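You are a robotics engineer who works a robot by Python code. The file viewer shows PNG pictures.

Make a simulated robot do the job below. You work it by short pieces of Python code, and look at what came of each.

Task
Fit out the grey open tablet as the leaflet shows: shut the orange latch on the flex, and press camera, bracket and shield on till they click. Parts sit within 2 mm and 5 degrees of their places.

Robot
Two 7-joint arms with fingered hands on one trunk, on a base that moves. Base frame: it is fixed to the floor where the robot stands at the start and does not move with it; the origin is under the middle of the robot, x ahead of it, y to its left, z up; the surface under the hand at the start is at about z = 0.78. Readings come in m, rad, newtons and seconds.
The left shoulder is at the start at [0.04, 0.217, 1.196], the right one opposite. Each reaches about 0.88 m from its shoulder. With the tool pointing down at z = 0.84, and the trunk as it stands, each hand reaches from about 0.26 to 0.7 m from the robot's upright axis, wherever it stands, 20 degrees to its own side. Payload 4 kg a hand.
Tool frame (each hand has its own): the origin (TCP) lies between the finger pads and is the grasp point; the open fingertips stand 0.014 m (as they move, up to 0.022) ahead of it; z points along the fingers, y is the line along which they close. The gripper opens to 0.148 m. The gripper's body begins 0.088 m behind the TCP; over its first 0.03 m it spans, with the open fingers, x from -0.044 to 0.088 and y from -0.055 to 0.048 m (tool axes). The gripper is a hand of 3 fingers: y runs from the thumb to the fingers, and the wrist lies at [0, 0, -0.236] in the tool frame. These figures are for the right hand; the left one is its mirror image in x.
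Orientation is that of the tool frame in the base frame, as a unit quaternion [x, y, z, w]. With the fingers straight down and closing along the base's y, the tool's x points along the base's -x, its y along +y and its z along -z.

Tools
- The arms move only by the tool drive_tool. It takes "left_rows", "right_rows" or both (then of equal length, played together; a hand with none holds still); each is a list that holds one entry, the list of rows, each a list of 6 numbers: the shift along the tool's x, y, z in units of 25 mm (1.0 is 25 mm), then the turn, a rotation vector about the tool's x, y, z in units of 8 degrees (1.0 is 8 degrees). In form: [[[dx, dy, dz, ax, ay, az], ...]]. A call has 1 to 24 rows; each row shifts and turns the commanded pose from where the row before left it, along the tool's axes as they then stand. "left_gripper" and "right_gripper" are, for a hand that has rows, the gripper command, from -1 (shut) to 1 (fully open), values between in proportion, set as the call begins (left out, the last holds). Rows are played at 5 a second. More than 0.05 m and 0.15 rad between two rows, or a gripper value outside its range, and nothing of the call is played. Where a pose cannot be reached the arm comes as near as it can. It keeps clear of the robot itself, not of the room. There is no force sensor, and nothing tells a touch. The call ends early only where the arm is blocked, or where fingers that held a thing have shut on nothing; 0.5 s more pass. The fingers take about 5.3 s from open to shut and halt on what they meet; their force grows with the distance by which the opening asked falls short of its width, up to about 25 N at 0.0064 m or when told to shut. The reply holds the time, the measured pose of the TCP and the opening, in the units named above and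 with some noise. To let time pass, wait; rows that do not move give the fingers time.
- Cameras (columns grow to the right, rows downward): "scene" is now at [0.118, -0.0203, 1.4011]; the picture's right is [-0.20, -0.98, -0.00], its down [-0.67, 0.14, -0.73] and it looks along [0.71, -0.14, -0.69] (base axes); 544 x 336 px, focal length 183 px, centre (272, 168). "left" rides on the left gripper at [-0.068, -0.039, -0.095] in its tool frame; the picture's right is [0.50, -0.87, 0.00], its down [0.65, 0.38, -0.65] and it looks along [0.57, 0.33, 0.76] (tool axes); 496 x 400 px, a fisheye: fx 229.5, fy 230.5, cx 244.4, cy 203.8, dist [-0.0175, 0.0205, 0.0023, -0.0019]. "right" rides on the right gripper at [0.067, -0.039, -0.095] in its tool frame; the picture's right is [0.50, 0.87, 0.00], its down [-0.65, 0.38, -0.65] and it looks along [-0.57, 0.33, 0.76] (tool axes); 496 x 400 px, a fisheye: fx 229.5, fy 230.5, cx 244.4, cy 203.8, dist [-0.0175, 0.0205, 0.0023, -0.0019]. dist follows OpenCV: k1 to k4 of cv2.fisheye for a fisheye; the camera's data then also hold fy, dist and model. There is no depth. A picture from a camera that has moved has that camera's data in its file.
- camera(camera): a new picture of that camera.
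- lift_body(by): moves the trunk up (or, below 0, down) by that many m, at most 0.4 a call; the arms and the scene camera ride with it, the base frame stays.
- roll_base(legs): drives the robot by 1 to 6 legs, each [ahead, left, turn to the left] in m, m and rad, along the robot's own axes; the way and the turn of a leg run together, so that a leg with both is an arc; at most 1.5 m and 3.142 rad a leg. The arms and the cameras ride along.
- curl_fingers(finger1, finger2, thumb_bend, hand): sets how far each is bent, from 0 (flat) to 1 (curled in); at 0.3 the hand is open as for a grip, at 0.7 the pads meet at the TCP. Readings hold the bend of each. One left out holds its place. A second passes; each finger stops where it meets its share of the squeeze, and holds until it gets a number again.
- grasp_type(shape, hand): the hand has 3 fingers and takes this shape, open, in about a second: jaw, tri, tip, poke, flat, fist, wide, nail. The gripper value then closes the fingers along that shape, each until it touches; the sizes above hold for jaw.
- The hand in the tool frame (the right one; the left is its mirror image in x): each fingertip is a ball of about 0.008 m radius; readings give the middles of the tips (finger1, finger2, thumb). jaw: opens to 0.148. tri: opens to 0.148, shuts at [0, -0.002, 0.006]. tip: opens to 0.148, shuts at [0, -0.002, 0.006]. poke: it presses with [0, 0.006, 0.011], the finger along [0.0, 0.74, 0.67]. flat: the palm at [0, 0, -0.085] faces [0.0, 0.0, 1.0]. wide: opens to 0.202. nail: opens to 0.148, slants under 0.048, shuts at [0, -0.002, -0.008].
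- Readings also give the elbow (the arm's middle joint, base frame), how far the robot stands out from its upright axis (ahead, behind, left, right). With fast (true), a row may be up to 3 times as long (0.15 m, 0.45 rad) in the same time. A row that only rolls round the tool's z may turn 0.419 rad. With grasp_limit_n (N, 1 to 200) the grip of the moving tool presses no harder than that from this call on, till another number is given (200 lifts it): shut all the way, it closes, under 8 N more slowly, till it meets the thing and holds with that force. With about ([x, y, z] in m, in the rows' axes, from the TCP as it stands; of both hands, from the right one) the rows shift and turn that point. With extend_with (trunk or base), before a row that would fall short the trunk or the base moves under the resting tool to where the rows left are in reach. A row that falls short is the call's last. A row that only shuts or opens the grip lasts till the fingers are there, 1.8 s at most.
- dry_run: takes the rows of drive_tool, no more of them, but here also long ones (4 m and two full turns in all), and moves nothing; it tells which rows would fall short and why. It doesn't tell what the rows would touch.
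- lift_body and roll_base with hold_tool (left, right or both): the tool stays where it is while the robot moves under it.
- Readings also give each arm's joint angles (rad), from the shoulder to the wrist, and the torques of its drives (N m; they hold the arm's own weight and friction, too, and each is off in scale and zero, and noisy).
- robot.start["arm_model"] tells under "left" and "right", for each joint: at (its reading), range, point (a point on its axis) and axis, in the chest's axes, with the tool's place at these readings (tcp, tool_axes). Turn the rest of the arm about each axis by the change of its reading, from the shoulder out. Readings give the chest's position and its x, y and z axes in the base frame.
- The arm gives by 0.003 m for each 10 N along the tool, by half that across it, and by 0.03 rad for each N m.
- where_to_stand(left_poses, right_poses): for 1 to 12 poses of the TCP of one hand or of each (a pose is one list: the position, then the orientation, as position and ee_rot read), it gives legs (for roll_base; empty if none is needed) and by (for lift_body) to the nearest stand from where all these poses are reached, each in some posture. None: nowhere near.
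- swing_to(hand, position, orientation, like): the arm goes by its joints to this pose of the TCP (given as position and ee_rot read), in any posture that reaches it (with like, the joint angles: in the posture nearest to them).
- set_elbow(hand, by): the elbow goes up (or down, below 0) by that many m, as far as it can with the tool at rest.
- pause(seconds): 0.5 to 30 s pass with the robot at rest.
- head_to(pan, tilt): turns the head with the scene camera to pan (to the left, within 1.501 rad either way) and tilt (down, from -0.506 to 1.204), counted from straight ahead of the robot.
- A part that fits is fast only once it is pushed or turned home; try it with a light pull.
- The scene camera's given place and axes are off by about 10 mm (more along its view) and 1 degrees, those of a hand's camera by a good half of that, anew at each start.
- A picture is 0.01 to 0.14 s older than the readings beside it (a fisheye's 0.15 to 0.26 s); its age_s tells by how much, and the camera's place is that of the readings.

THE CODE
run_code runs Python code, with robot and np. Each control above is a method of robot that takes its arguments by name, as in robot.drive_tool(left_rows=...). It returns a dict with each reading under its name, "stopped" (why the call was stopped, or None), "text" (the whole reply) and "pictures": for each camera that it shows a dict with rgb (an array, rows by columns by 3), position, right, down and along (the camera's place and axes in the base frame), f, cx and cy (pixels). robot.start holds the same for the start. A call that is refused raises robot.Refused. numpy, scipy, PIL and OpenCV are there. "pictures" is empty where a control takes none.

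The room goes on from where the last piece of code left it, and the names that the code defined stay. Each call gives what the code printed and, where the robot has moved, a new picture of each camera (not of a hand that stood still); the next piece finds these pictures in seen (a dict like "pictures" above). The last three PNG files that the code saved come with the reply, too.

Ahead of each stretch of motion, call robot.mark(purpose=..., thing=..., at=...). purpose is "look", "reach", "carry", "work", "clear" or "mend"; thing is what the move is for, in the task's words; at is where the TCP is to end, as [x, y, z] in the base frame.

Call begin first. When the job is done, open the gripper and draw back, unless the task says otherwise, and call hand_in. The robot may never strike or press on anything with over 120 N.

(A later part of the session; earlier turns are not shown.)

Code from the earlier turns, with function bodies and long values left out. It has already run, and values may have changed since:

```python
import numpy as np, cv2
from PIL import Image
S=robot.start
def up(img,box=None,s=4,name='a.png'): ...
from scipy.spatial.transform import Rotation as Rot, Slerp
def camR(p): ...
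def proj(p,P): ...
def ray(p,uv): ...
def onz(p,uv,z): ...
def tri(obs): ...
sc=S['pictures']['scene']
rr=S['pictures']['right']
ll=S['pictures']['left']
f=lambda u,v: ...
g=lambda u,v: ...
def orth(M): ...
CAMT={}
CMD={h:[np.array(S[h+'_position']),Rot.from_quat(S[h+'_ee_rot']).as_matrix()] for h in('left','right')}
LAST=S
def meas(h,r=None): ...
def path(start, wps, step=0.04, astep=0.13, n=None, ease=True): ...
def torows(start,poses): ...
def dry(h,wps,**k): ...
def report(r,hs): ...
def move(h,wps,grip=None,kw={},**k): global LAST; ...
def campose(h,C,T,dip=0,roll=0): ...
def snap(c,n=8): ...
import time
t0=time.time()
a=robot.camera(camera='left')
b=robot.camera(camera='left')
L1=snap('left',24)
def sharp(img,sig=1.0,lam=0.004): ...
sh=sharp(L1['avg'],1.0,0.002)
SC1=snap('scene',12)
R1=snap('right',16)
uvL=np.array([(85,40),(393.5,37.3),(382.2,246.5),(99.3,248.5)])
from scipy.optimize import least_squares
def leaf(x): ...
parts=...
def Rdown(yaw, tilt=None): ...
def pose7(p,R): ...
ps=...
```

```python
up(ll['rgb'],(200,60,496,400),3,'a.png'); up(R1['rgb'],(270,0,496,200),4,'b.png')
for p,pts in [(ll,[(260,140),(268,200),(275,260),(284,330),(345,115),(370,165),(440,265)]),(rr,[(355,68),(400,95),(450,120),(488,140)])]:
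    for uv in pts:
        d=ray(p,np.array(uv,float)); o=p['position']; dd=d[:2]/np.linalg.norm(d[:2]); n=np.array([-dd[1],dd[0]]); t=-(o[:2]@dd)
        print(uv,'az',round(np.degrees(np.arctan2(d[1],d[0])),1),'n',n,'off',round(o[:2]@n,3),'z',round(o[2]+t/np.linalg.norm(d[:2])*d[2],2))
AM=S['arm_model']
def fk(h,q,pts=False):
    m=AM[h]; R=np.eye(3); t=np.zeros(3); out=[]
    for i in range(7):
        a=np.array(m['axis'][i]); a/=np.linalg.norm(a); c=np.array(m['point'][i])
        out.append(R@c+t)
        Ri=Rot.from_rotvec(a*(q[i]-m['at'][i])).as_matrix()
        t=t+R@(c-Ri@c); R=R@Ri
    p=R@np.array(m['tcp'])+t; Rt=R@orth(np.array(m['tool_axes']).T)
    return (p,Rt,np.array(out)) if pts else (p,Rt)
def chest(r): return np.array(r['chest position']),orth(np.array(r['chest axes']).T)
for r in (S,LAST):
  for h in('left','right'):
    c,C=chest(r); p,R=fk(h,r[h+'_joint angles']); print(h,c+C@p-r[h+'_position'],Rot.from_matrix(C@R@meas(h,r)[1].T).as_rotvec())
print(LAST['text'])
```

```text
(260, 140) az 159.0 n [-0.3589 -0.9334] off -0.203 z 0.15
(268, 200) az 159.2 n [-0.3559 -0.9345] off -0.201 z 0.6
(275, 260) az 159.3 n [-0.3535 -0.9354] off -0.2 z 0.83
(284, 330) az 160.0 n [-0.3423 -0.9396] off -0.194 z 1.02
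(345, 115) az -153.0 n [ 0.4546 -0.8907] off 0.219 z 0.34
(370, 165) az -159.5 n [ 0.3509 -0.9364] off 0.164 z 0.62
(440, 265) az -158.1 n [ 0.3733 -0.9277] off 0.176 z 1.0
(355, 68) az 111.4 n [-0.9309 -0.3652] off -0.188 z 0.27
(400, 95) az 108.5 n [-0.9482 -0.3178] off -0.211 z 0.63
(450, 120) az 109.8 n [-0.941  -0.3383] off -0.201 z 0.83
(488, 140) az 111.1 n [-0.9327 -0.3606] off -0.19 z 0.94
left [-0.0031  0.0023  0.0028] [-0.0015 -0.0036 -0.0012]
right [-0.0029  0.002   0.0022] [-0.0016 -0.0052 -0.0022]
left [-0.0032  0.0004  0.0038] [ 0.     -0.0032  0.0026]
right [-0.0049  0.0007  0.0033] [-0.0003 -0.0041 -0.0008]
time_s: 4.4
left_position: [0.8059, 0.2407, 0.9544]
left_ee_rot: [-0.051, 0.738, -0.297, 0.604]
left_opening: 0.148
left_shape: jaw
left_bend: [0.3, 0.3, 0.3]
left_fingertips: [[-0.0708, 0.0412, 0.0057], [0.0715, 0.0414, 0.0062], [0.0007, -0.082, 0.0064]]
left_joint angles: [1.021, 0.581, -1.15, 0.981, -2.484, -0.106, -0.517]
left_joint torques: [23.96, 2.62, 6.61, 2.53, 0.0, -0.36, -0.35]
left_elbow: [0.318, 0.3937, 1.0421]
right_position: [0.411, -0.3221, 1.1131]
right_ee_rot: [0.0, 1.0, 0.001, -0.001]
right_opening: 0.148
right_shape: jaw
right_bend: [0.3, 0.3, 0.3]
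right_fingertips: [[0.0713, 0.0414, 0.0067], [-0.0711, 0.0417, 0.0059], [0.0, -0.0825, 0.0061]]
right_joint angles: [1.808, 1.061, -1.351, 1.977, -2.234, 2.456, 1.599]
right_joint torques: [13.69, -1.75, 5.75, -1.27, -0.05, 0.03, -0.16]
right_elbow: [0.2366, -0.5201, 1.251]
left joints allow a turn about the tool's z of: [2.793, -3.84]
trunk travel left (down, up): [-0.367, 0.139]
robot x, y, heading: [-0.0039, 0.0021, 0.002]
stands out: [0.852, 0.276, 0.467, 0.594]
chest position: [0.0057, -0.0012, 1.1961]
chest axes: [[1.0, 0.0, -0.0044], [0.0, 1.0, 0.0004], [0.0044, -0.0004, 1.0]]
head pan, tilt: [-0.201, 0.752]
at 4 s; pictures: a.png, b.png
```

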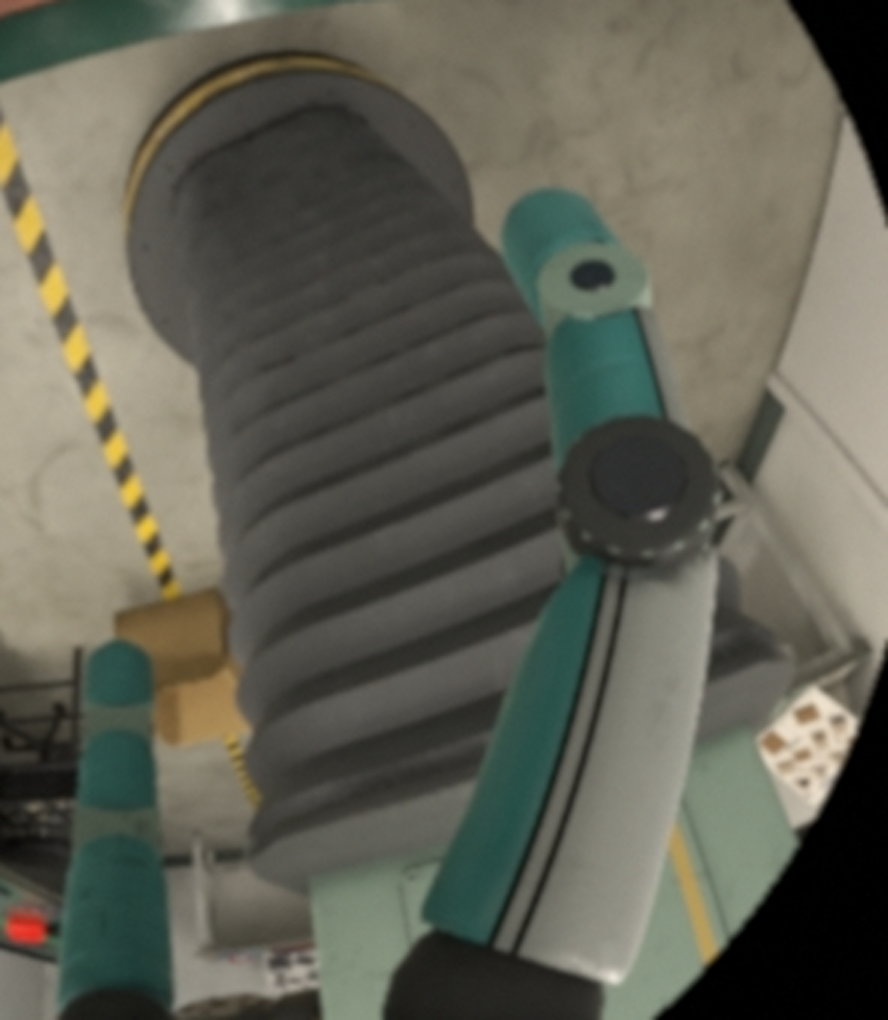

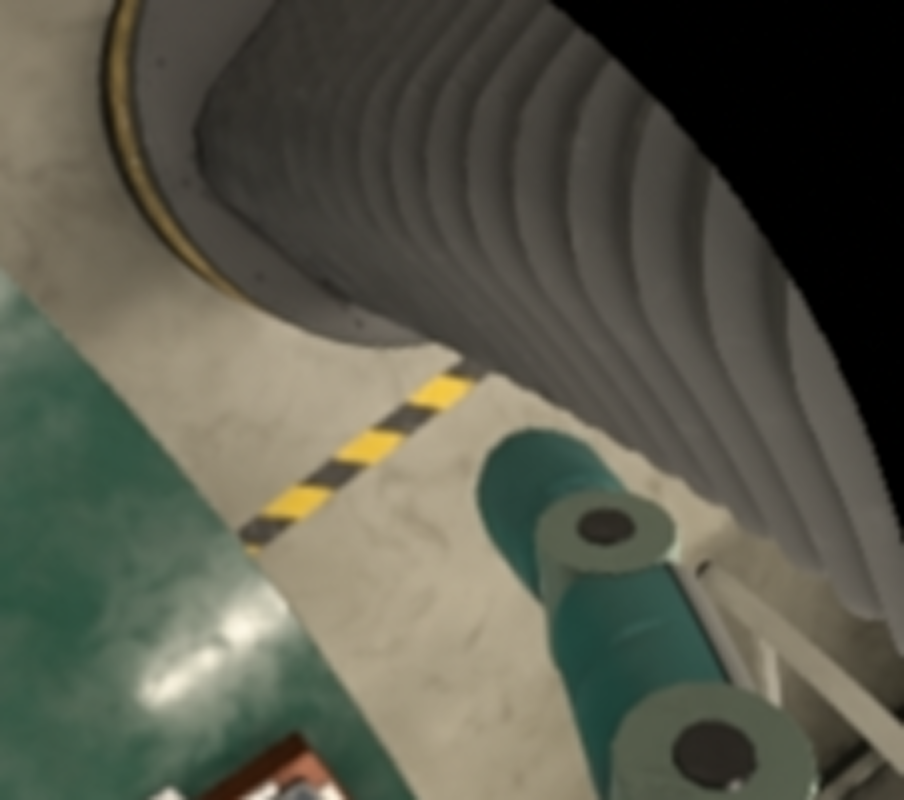

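```python
print(R1['position'],rr['position'],R1['along'],rr['along'])
robot.mark(purpose="reach",thing="camera",at=[0.69,-0.11,1.03])
r=robot.roll_base(legs=[[0.164,-0.088,0.524]],hold_tool='left'); LAST=r; print(r['stopped'],r['robot x, y, heading'])
if not r['stopped']:
    R2=snap('right',16)
    r=robot.lift_body(by=-0.08,hold_tool='left'); LAST=r
print(r['text'])
```

```text
[ 0.3442 -0.3614  1.2068] [ 0.344  -0.3623  1.2073] [ 0.566   0.3274 -0.7566] [ 0.5648  0.3272 -0.7575]
None [0.1794, -0.041, 0.509]
time_s: 11.2
left_position: [0.8075, 0.2292, 0.9549]
left_ee_rot: [-0.048, 0.739, -0.301, 0.601]
left_opening: 0.148
left_shape: jaw
left_bend: [0.3, 0.3, 0.3]
left_fingertips: [[-0.0708, 0.0412, 0.0057], [0.0715, 0.0414, 0.0062], [0.0007, -0.082, 0.0064]]
left_joint angles: [1.121, 0.4, -1.269, 1.454, -2.47, 0.192, -0.663]
left_joint torques: [23.96, -0.25, 8.14, 1.85, 0.03, -0.55, -0.3]
left_elbow: [0.3278, 0.4191, 0.9766]
right_position: [0.6938, -0.1262, 1.033]
right_ee_rot: [-0.252, 0.968, 0.0, -0.003]
right_opening: 0.148
right_shape: jaw
right_bend: [0.3, 0.3, 0.3]
right_fingertips: [[0.0713, 0.0414, 0.0067], [-0.0711, 0.0417, 0.0059], [0.0, -0.0825, 0.0061]]
right_joint angles: [1.794, 1.063, -1.339, 1.983, -2.244, 2.463, 1.595]
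right_joint torques: [13.28, -0.85, 6.04, -1.08, -0.12, -0.05, -0.11]
right_elbow: [0.6387, -0.385, 1.1696]
trunk travel left (down, up): [-0.287, 0.218]
robot x, y, heading: [0.1793, -0.0411, 0.509]
stands out: [0.759, 0.276, 0.407, 0.595]
chest position: [0.1841, -0.0414, 1.12]
chest axes: [[0.8736, 0.4866, -0.0045], [-0.4866, 0.8736, 0.0012], [0.0045, 0.0012, 1.0]]
head pan, tilt: [-0.201, 0.752]
at 11 s; pictures: scene, right, left
```

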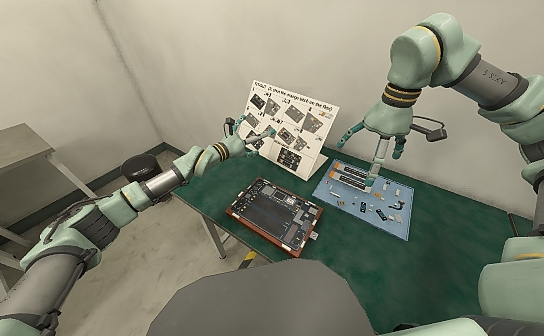

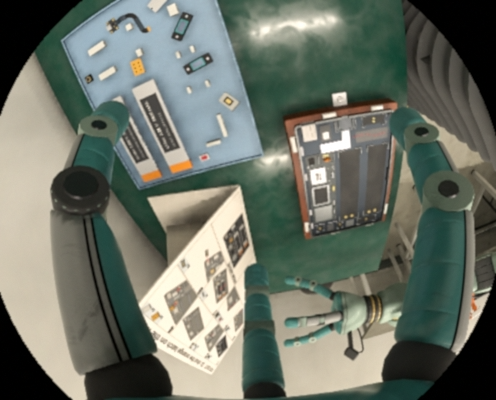

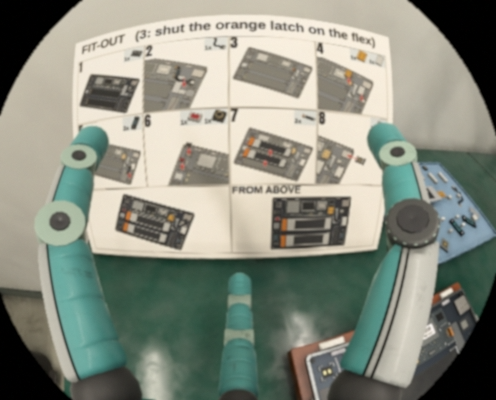

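```python
for h in CMD: CMD[h]=list(meas(h))
R3=snap('right',24); L2=snap('left',24); SC2=snap('scene',8)
from PIL import ImageDraw
def frame(o,deg):
    a=np.radians(deg); return np.array(o,float),np.array([np.sin(a),-np.cos(a),0]),np.array([np.cos(a),np.sin(a),0])   # origin, X (right), Y (away)
def ortho(p,F,box,res=0.0003,name=None,dz=0,sig=1.0,lam=0.003,grid=0.02,gam=1.0,marks=(),lines=()):
    o,X,Y=F; x0,x1,y0,y1=box; Z=np.cross(X,Y)
    xs=np.arange(x0,x1,res); ys=np.arange(y1,y0,-res)
    P=o+xs[None,:,None]*X+ys[:,None,None]*Y+dz*Z
    uv=proj(p,P).astype(np.float32)
    src=sharp(p.get('avg',p['rgb']),sig,lam) if sig else p['rgb']
    im=cv2.remap(src,uv[...,0],uv[...,1],cv2.INTER_LANCZOS4)
    if gam!=1: im=(255*(im/255.)**gam).astype(np.uint8)
    if grid:
        I=Image.fromarray(im); D=ImageDraw.Draw(I)
        gx=np.arange(np.ceil(x0/grid),x1/grid)*grid; gy=np.arange(np.ceil(y0/grid),y1/grid)*grid
        for x in gx:
            D.text(((x-x0)/res+2,0),'%.0f'%(x*1000),fill=(255,255,0)); D.line([(x-x0)/res,0,(x-x0)/res,8],fill=(255,255,0))
            for y in gy:
                a,b=(x-x0)/res,(y1-y)/res; D.line([a-2,b,a+2,b],fill=(255,0,255)); D.line([a,b-2,a,b+2],fill=(255,0,255))
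        for y in gy: D.text((2,(y1-y)/res-5),'%.0f'%(y*1000),fill=(255,255,0))
        for m in marks:
            a,b=(m[0]-x0)/res,(y1-m[1])/res; D.ellipse([a-3,b-3,a+3,b+3],outline=(0,255,0))
        for l in lines: D.line([((m[0]-x0)/res,(y1-m[1])/res) for m in l],fill=(0,255,0))
        im=np.array(I)
    if name: Image.fromarray(im).save(name)
    return im
FT=frame([0,0,0],-14.6)
ortho(R3,FT,(-0.18,0.19,0.70,0.98),0.00027,'a.png',dz=0.785)
ortho(R3,FT,(-0.41,-0.07,0.45,0.69),0.00025,'b.png',dz=0.81,gam=.75)
n_=np.array([-0.806,0.316,0.5]); upv=np.array([0.4655,-0.1825,0.866]); rtv=np.cross(upv,n_)
FL=(np.array([0.871,0.2205,0.785]),rtv,upv)
ortho(L2,FL,(-0.22,0.22,-0.01,0.31),0.0003,'c.png',grid=.05);
```

```text
at 11 s; pictures: a.png, b.png, c.png
```

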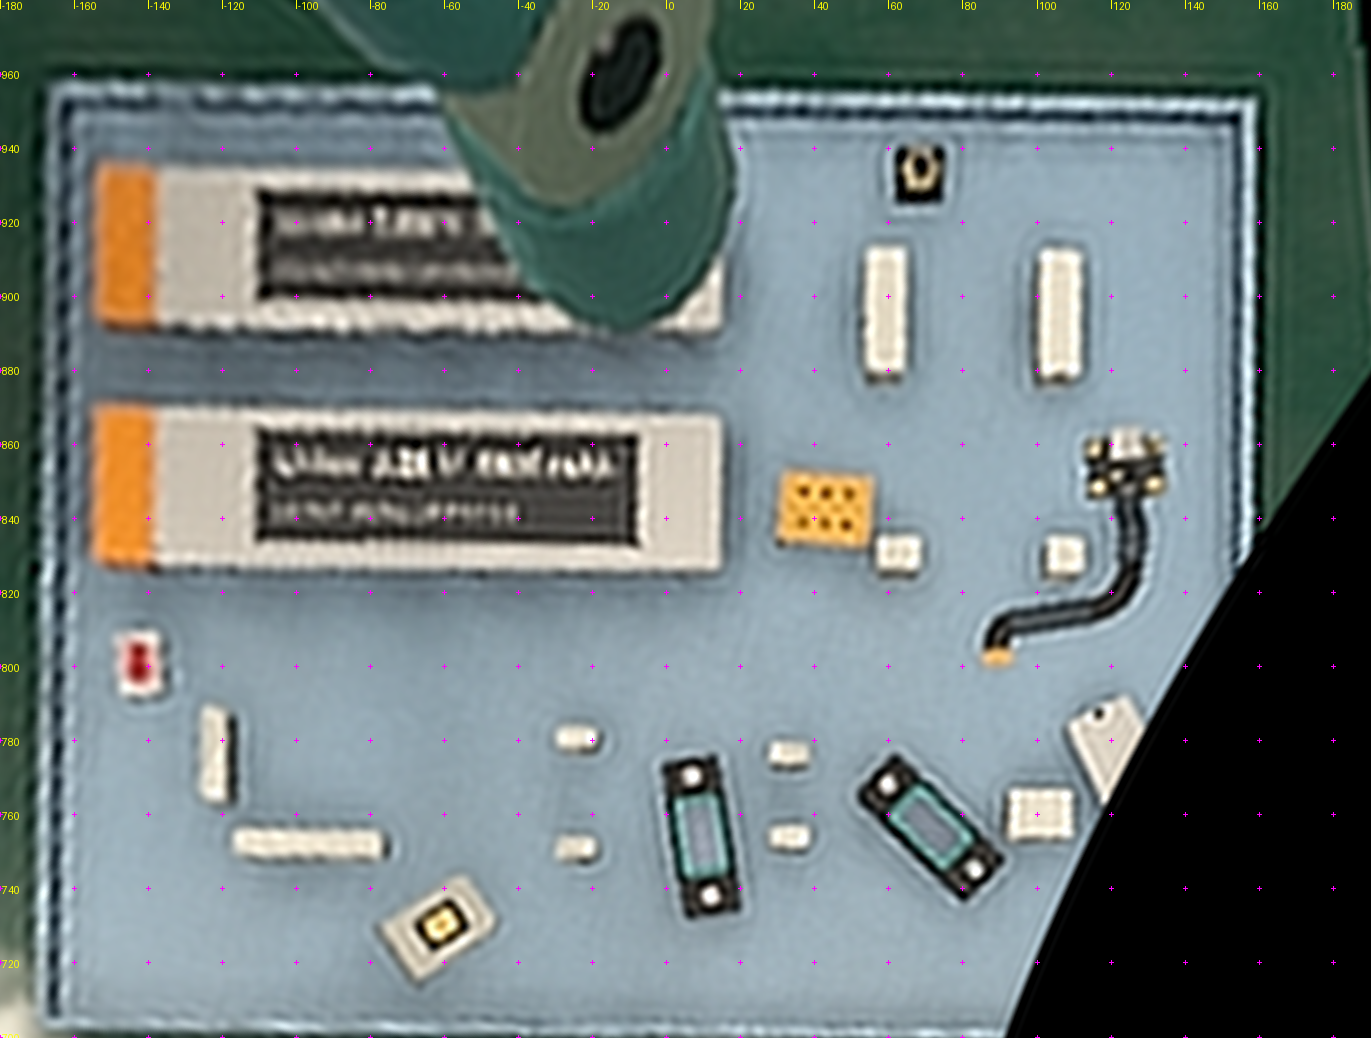

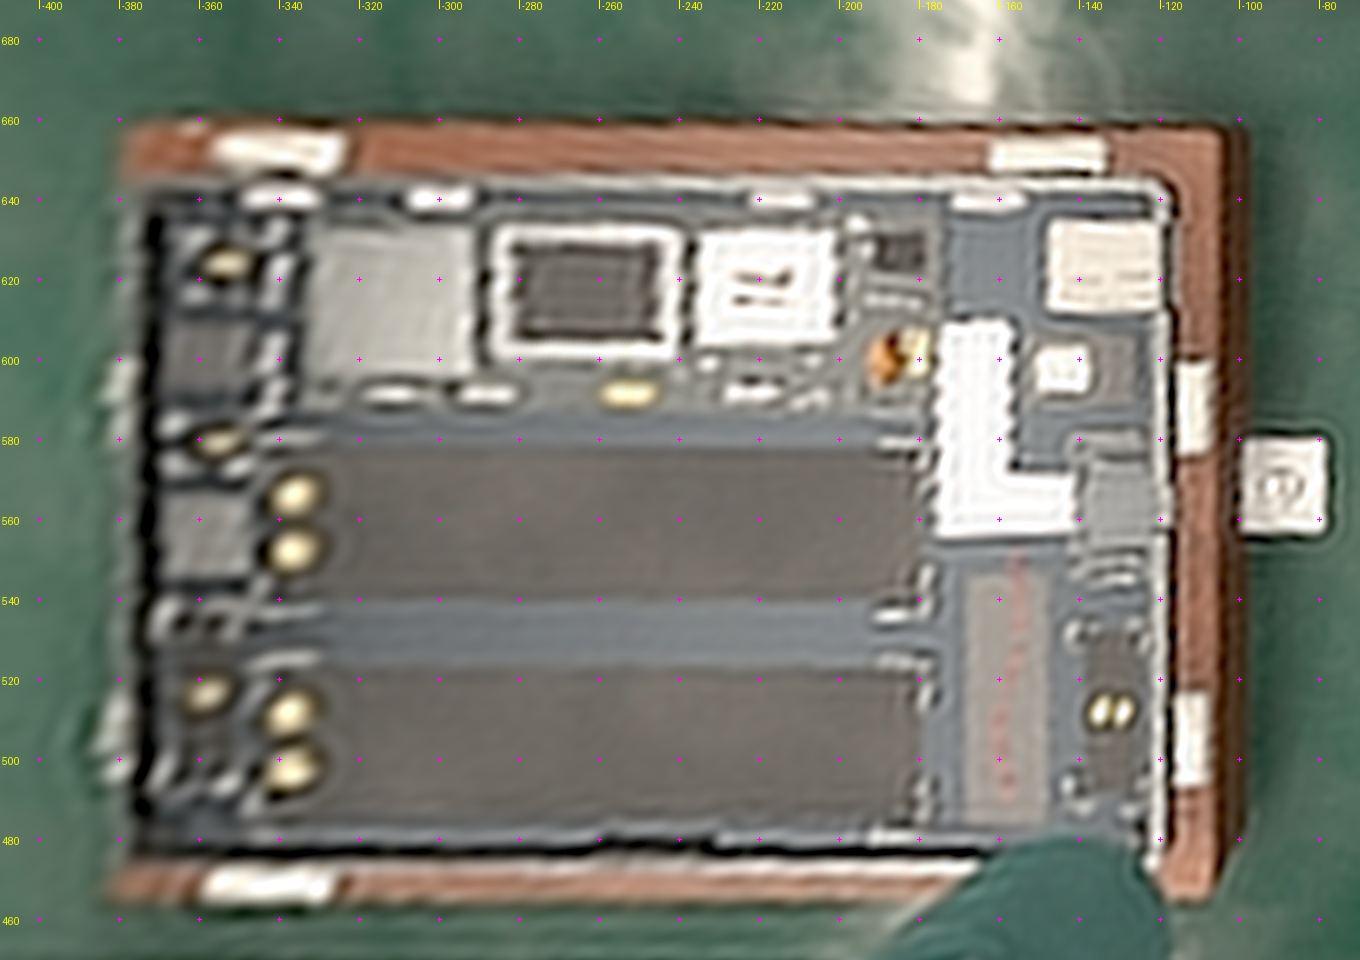

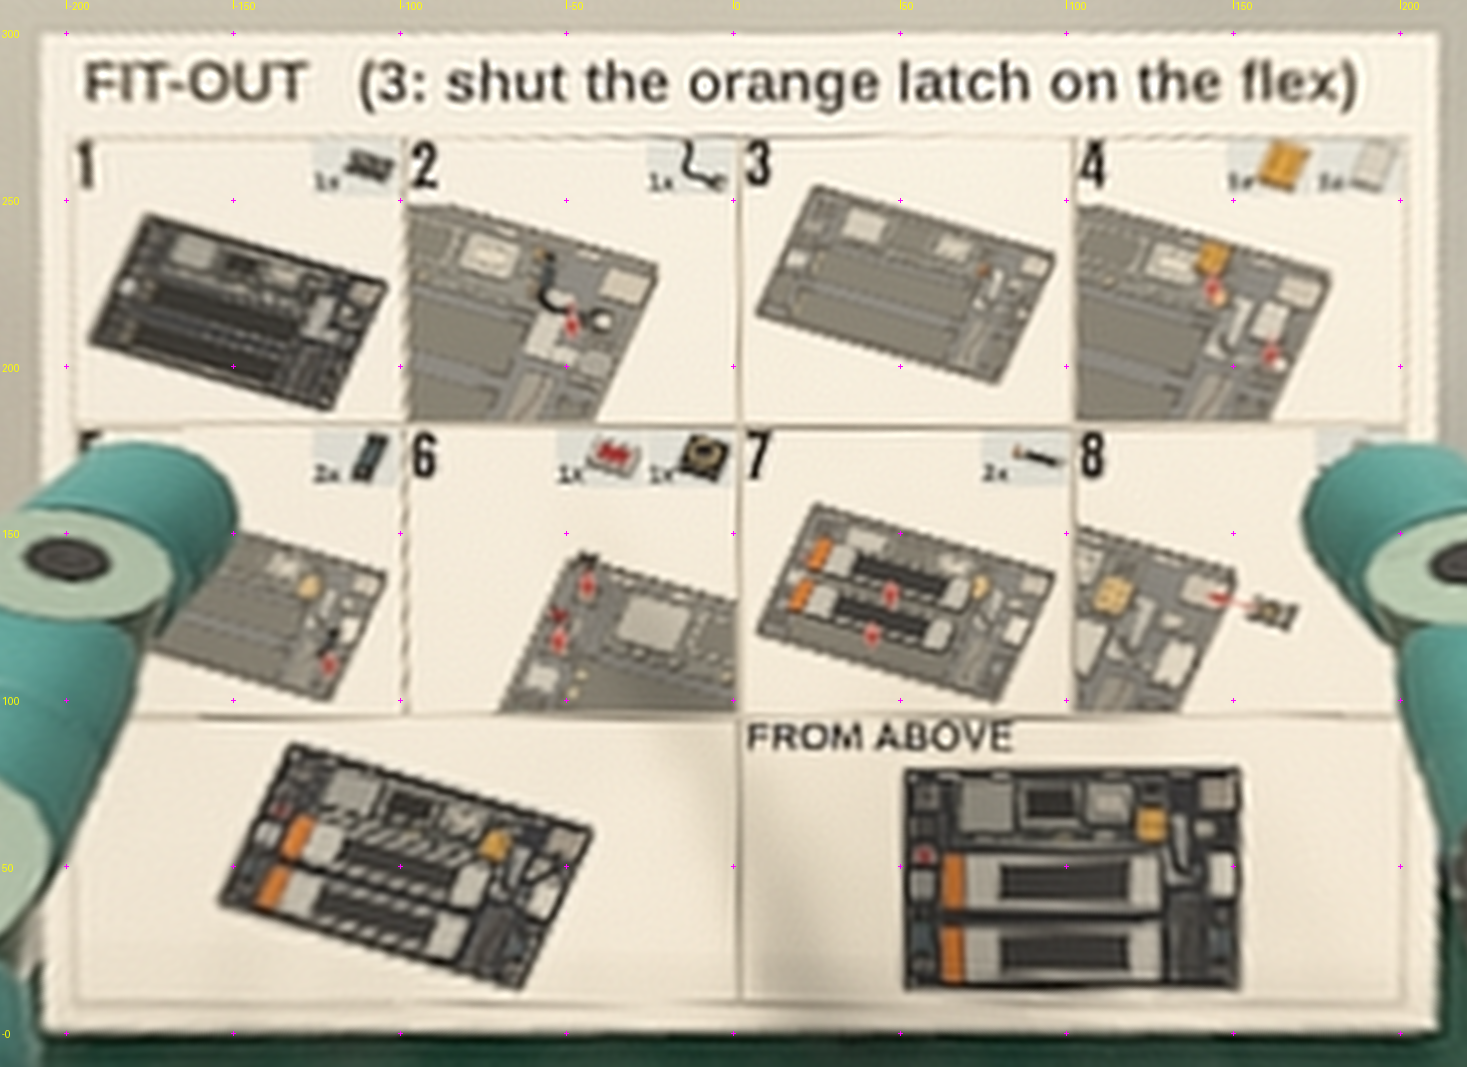

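```python
foot=FL[0]+0.055*rtv+0.185*upv; C=foot+0.135*n_
P2=campose('left',C,foot,dip=40.5)
tips=P2[0]+np.array(LAST['left_fingertips'])@P2[1].T
print(P2[0],tips,(tips-FL[0])@n_)
r=dry('left',[P2])
if 'every row' in r['text']:
    robot.mark(purpose="look",thing="leaflet",at=P2[0].tolist())
    move('left',[P2],step=0.025)
    L3=snap('left',24)
    ortho(L3,FL,(0.04,0.165,0.005,0.09),0.00009,'a.png',grid=0,gam=.7,lam=0.002)
    ortho(L3,FL,(-0.06,0.18,0.09,0.22),0.00016,'b.png',grid=0,lam=0.002)
```

```text
[0.8676 0.1618 0.8971] [[0.9169 0.2187 0.9297]
 [0.8346 0.1749 0.8222]
 [0.8653 0.086  0.929 ]] [0.0348 0.0336 0.0341]
every row is in reach
left fingertips at the last pose, as now bent (base frame): [[0.919, 0.22, 0.929], [0.837, 0.176, 0.822], [0.868, 0.088, 0.929]]
t 13.6 stopped None
left [0.8695 0.1597 0.8957] err mm [ 1.9 -2.1 -1.4] rot err deg [-0.15 -0.03  0.01] open 0.148 q [1.408, 0.101, -1.621, 1.126, -2.157, 0.473, -0.77] tq [26.48, -1.45, 7.95, -0.12, -0.16, -0.37, -0.26]
at 14 s; pictures: scene, left, a.png, b.png
```

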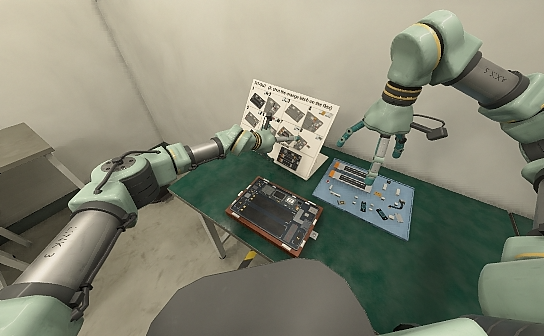

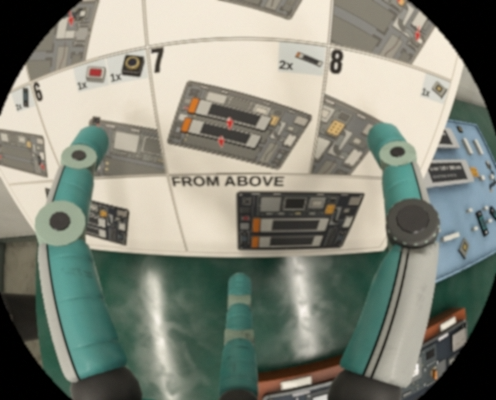

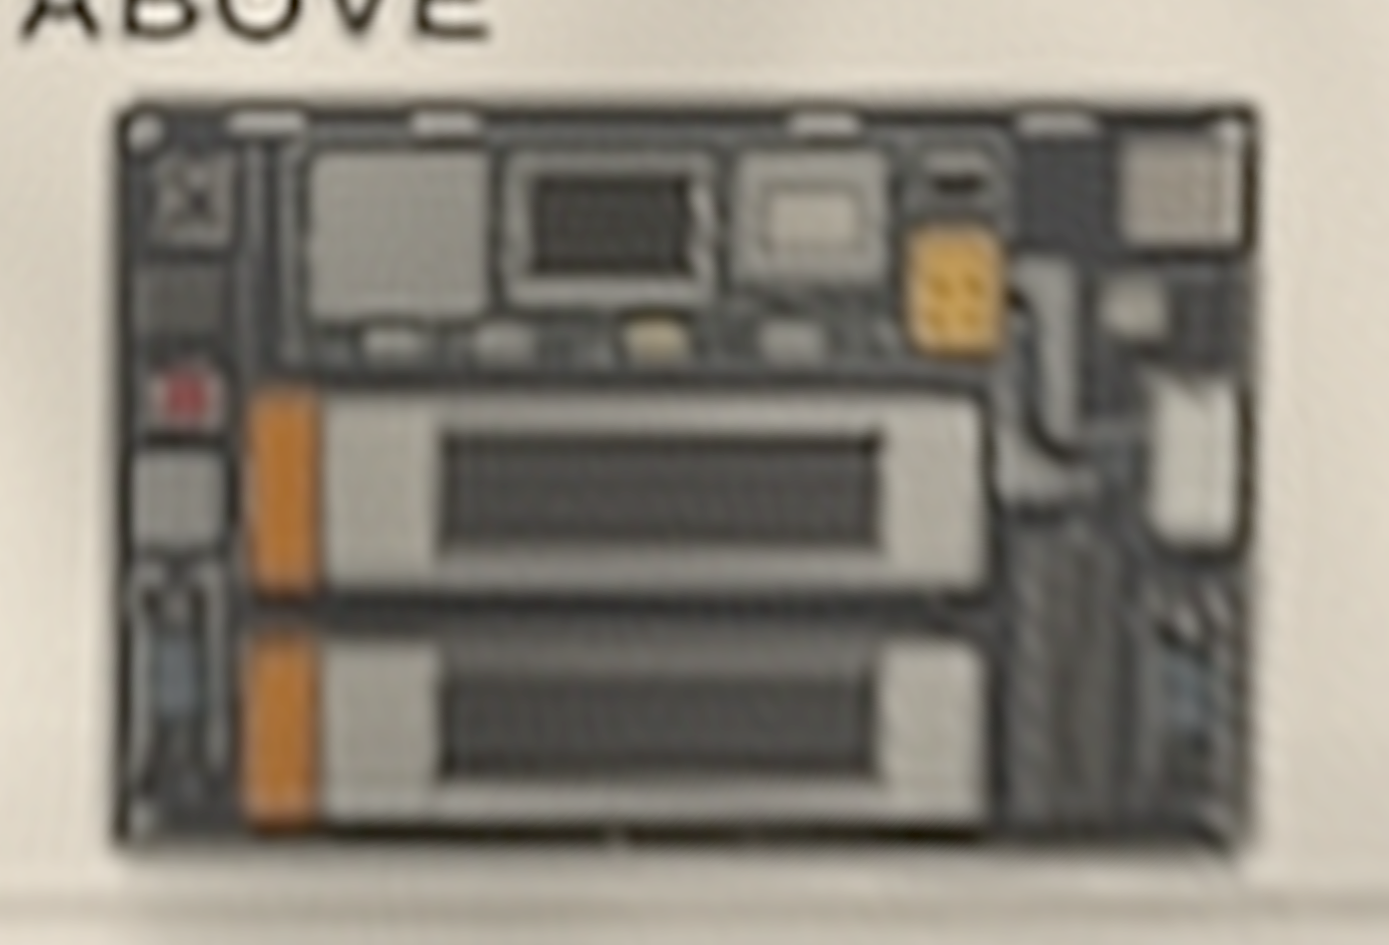

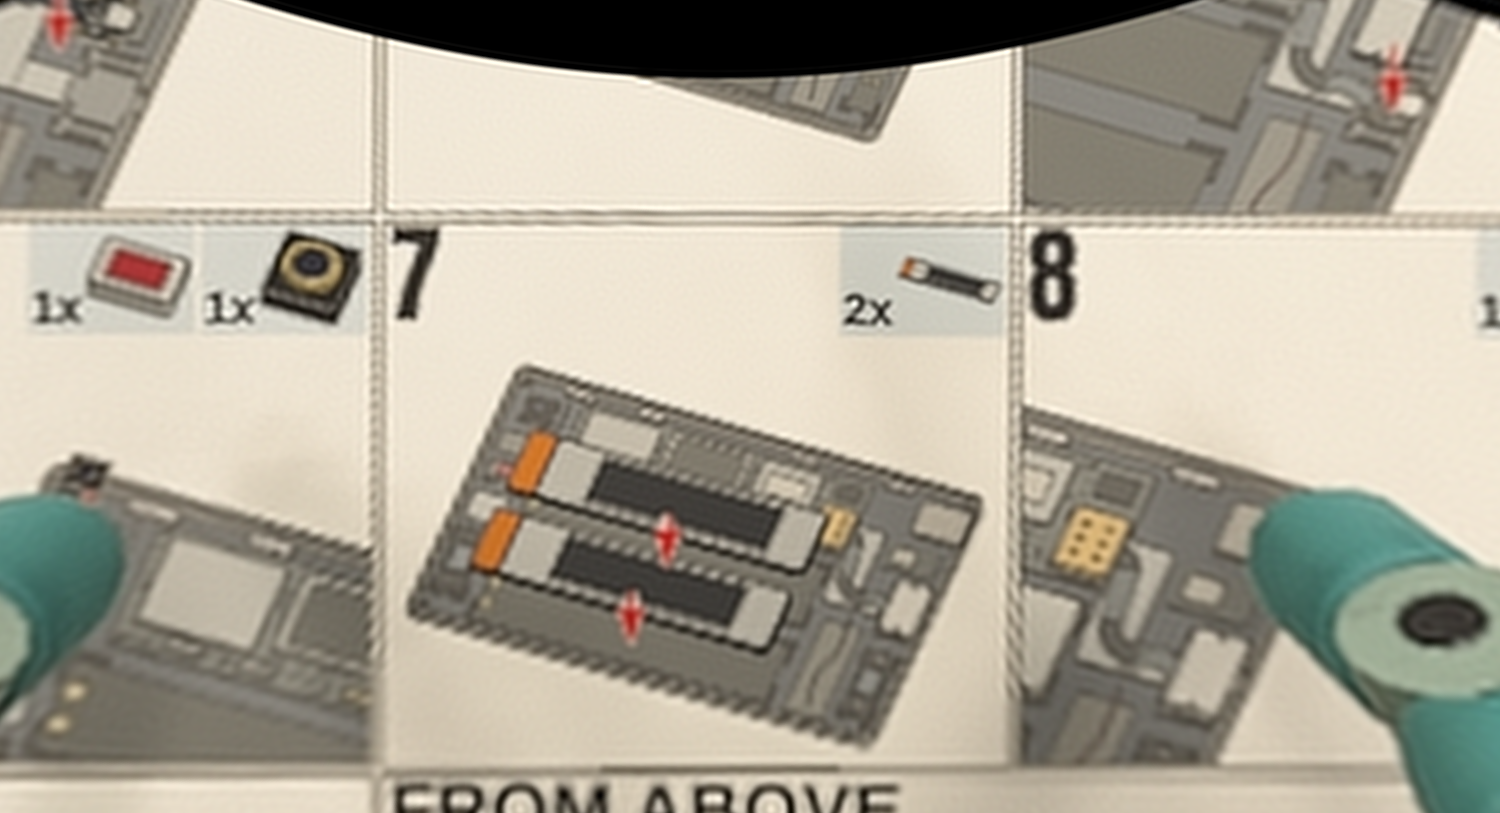

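```python
def W(X,Y,z): return FT[1]*X+FT[2]*Y+np.array([0,0,z])
def T(P):
    P=np.asarray(P); return np.stack([P@FT[1],P@FT[2],P[...,2]],-1)
def Rp(psi): return Rdown(psi-14.6)
def move2(wl,wr,gl=None,gr=None,dryrun=False,kw={},**k):
    global LAST
    n=k.pop('n',None) or max(len(path(CMD['left'],wl,**k)),len(path(CMD['right'],wr,**k)))
    pl=path(CMD['left'],wl,n=n,**k); pr=path(CMD['right'],wr,n=n,**k)
    a=dict(left_rows=[torows(CMD['left'],pl)],right_rows=[torows(CMD['right'],pr)])
    if dryrun:
        r=robot.dry_run(**a); print(r['text']); return r
    if gl is not None: a['left_gripper']=gl
    if gr is not None: a['right_gripper']=gr
    r=robot.drive_tool(**a,**kw); LAST=r
    CMD['left']=list(pl[-1]); CMD['right']=list(pr[-1]); report(r,['left','right'])
    if r['stopped']: print(r['text'])
    return r
# left hand down, its camera on the far side, looking back
Rl=Rp(15); print(T(Rl@CAMT['left'][0]))
PL=(W(-0.16,0.575,0.855),Rl)
mid=(W(-0.24,0.65,0.905),Slerp([0,1],Rot.from_matrix([CMD['left'][1],Rl]))(0.65).as_matrix())
PR=(W(0.085,0.815,0.89),Rp(90))
ft=np.array(LAST['left_fingertips'])
for p,R in path(CMD['left'],[mid,PL]):
    t=p+ft@R.T; print(T(p),round(t[:,2].min(),3),round(((t-FL[0])@n_).min(),3))
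r=move2([mid,PL],[PR],dryrun=True)
```

```text
[0.0196 0.0769 0.0943]
[-0.3638  0.7862  0.8977] 0.825 0.042
[-0.3498  0.7708  0.8986] 0.829 0.051
[-0.3317  0.7509  0.8996] 0.834 0.063
[-0.3091  0.726   0.901 ] 0.842 0.077
[-0.2829  0.6972  0.9025] 0.852 0.094
[-0.2555  0.6671  0.9041] 0.863 0.113
[-0.229   0.6397  0.8981] 0.866 0.126
[-0.2054  0.6175  0.8834] 0.86 0.131
[-0.1865  0.5998  0.8716] 0.855 0.136
[-0.172   0.5862  0.8625] 0.852 0.14
[-0.16   0.575  0.855] 0.849 0.143
every row is in reach
left fingertips at the last pose, as now bent (base frame): [[0.67, 0.052, 0.848], [0.528, 0.052, 0.848], [0.6, -0.071, 0.848]]
right fingertips at the last pose, as now bent (base frame): [[0.709, -0.345, 0.885], [0.745, -0.208, 0.886], [0.846, -0.307, 0.886]]
at 14 s; pictures: scene
```

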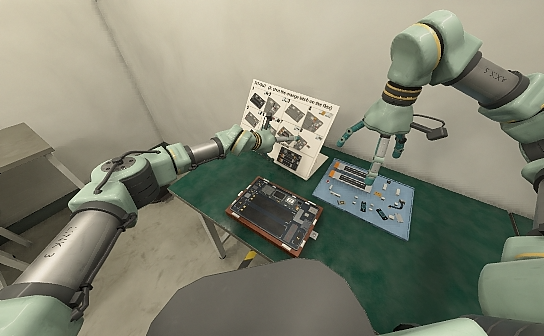

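```python
robot.mark(purpose="reach",thing="flex",at=PR[0].tolist())
r=move2([mid,PL],[PR])
L4=snap('left',24); R4=snap('right',24)
ortho(L4,FT,(-0.22,-0.08,0.53,0.65),0.00011,'a.png',dz=0.81,gam=.75,grid=.01)
ortho(R4,FT,(-0.01,0.165,0.72,0.875),0.00014,'b.png',dz=0.785,grid=.01);
```

```text
t 17.0 stopped None
left [0.5994 0.013  0.8569] err mm [2.6 3.1 1.9] rot err deg [0.11 0.23 0.06] open 0.148 q [1.78, -0.209, -1.883, 1.524, -1.761, 1.463, -0.831] tq [20.55, 0.37, 7.1, -4.13, 0.04, 0.13, -0.38]
right [ 0.7658 -0.2858  0.8919] err mm [-1.5  1.9  1.9] rot err deg [-0.02 -0.16 -0.1 ] open 0.148 q [1.573, 1.426, -1.524, 1.817, -2.21, 1.972, 0.51] tq [10.64, 1.6, 6.7, 0.38, -0.17, 0.07, -0.12]
at 17 s; pictures: scene, right, left, a.png, b.png
```

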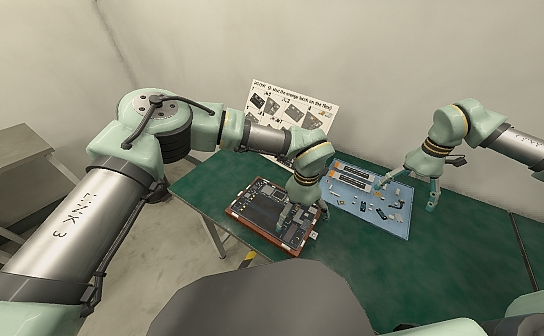

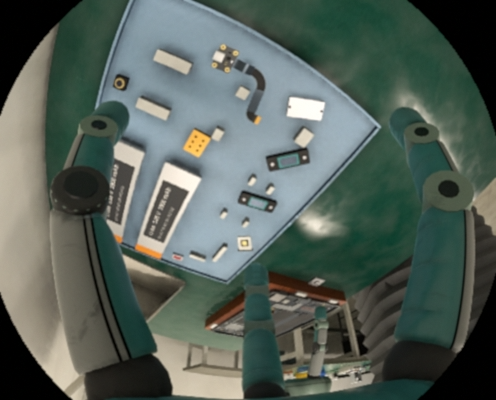

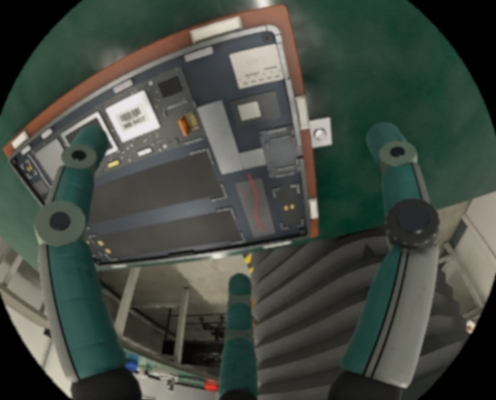

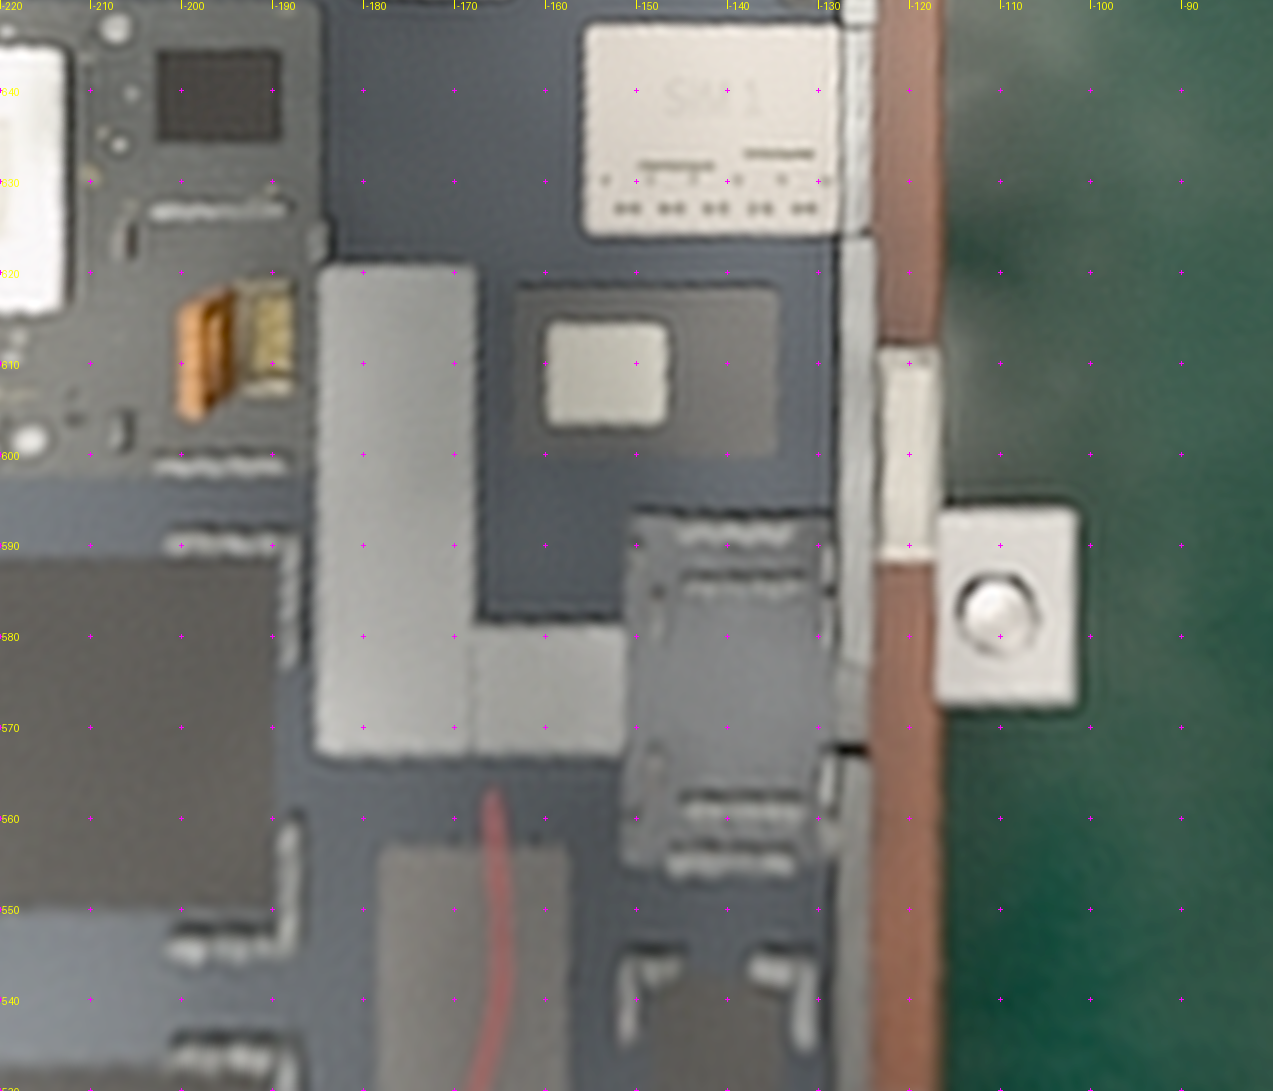

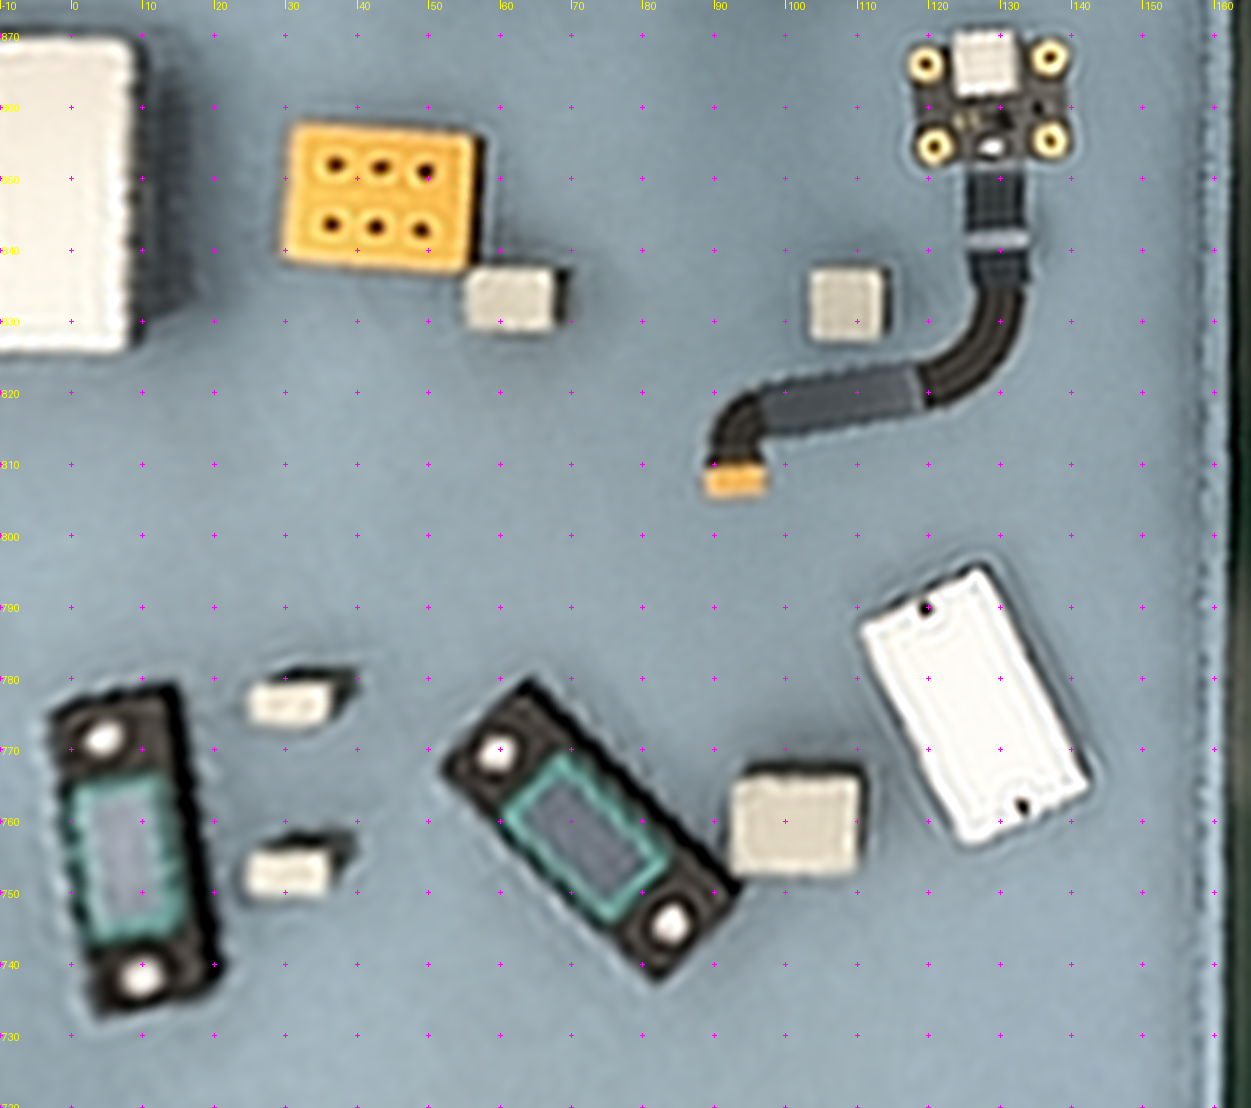

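```python
print(LAST['pictures'].keys())
for h,Pc in(('left',L4),('right',R4)):
    p,R=meas(h)
    for c in (LAST['pictures'].get(h),Pc,seen[h],robot.camera(camera=h)['pictures'][h]):
        if c is not None: print(h,c['position'],c['along'],R.T@(c['position']-p), np.degrees(Rot.from_matrix(R.T@camR(c)@CAMT[h][1].T).as_rotvec()))
    c,C=chest(LAST); pp,RR=fk(h,LAST[h+'_joint angles']); print('fk-cam',(C@RR).T@(Pc['position']-c-C@pp))
    c,C=chest(S); pp,RR=fk(h,S[h+'_joint angles']); print('fk-cam0',(C@RR).T@(S['pictures'][h]['position']-c-C@pp))
up(sharp(L4['avg'],1,0.002),(160,30,340,240),7,'a.png')
up(sharp(R4['avg'],1,0.002),(195,260,360,345),8,'b.png')
up(sharp(L3['avg'],1,0.002),(330,290,496,400),8,'c.png')
```

```text
dict_keys([])
left [ 0.6685 -0.0253  0.9511] [-0.5695  0.3257 -0.7547] [-0.0684 -0.0387 -0.0946] [-0.0707 -0.1398  0.1097]
left [ 0.6685 -0.0253  0.9511] [-0.5695  0.3257 -0.7547] [-0.0684 -0.0387 -0.0946] [-0.0707 -0.1398  0.1097]
left [ 0.6685 -0.0253  0.9511] [-0.5695  0.3257 -0.7547] [-0.0684 -0.0387 -0.0946] [-0.0707 -0.1398  0.1097]
fk-cam [-0.0732 -0.0376 -0.0918]
fk-cam0 [-0.0727 -0.0412 -0.0911]
right [ 0.7883 -0.3611  0.9872] [-0.17    0.6314 -0.7566] [ 0.0671 -0.0411 -0.0952] [-0.1179 -0.0516  0.046 ]
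right [ 0.7883 -0.3611  0.9872] [-0.17    0.6314 -0.7566] [ 0.0671 -0.0411 -0.0952] [-0.1179 -0.0516  0.046 ]
right [ 0.7883 -0.3611  0.9872] [-0.17    0.6314 -0.7566] [ 0.0671 -0.0411 -0.0952] [-0.1179 -0.0516  0.046 ]
fk-cam [ 0.0638 -0.0444 -0.0917]
fk-cam0 [ 0.0615 -0.0407 -0.0916]
at 17 s; pictures: a.png, b.png, c.png
```

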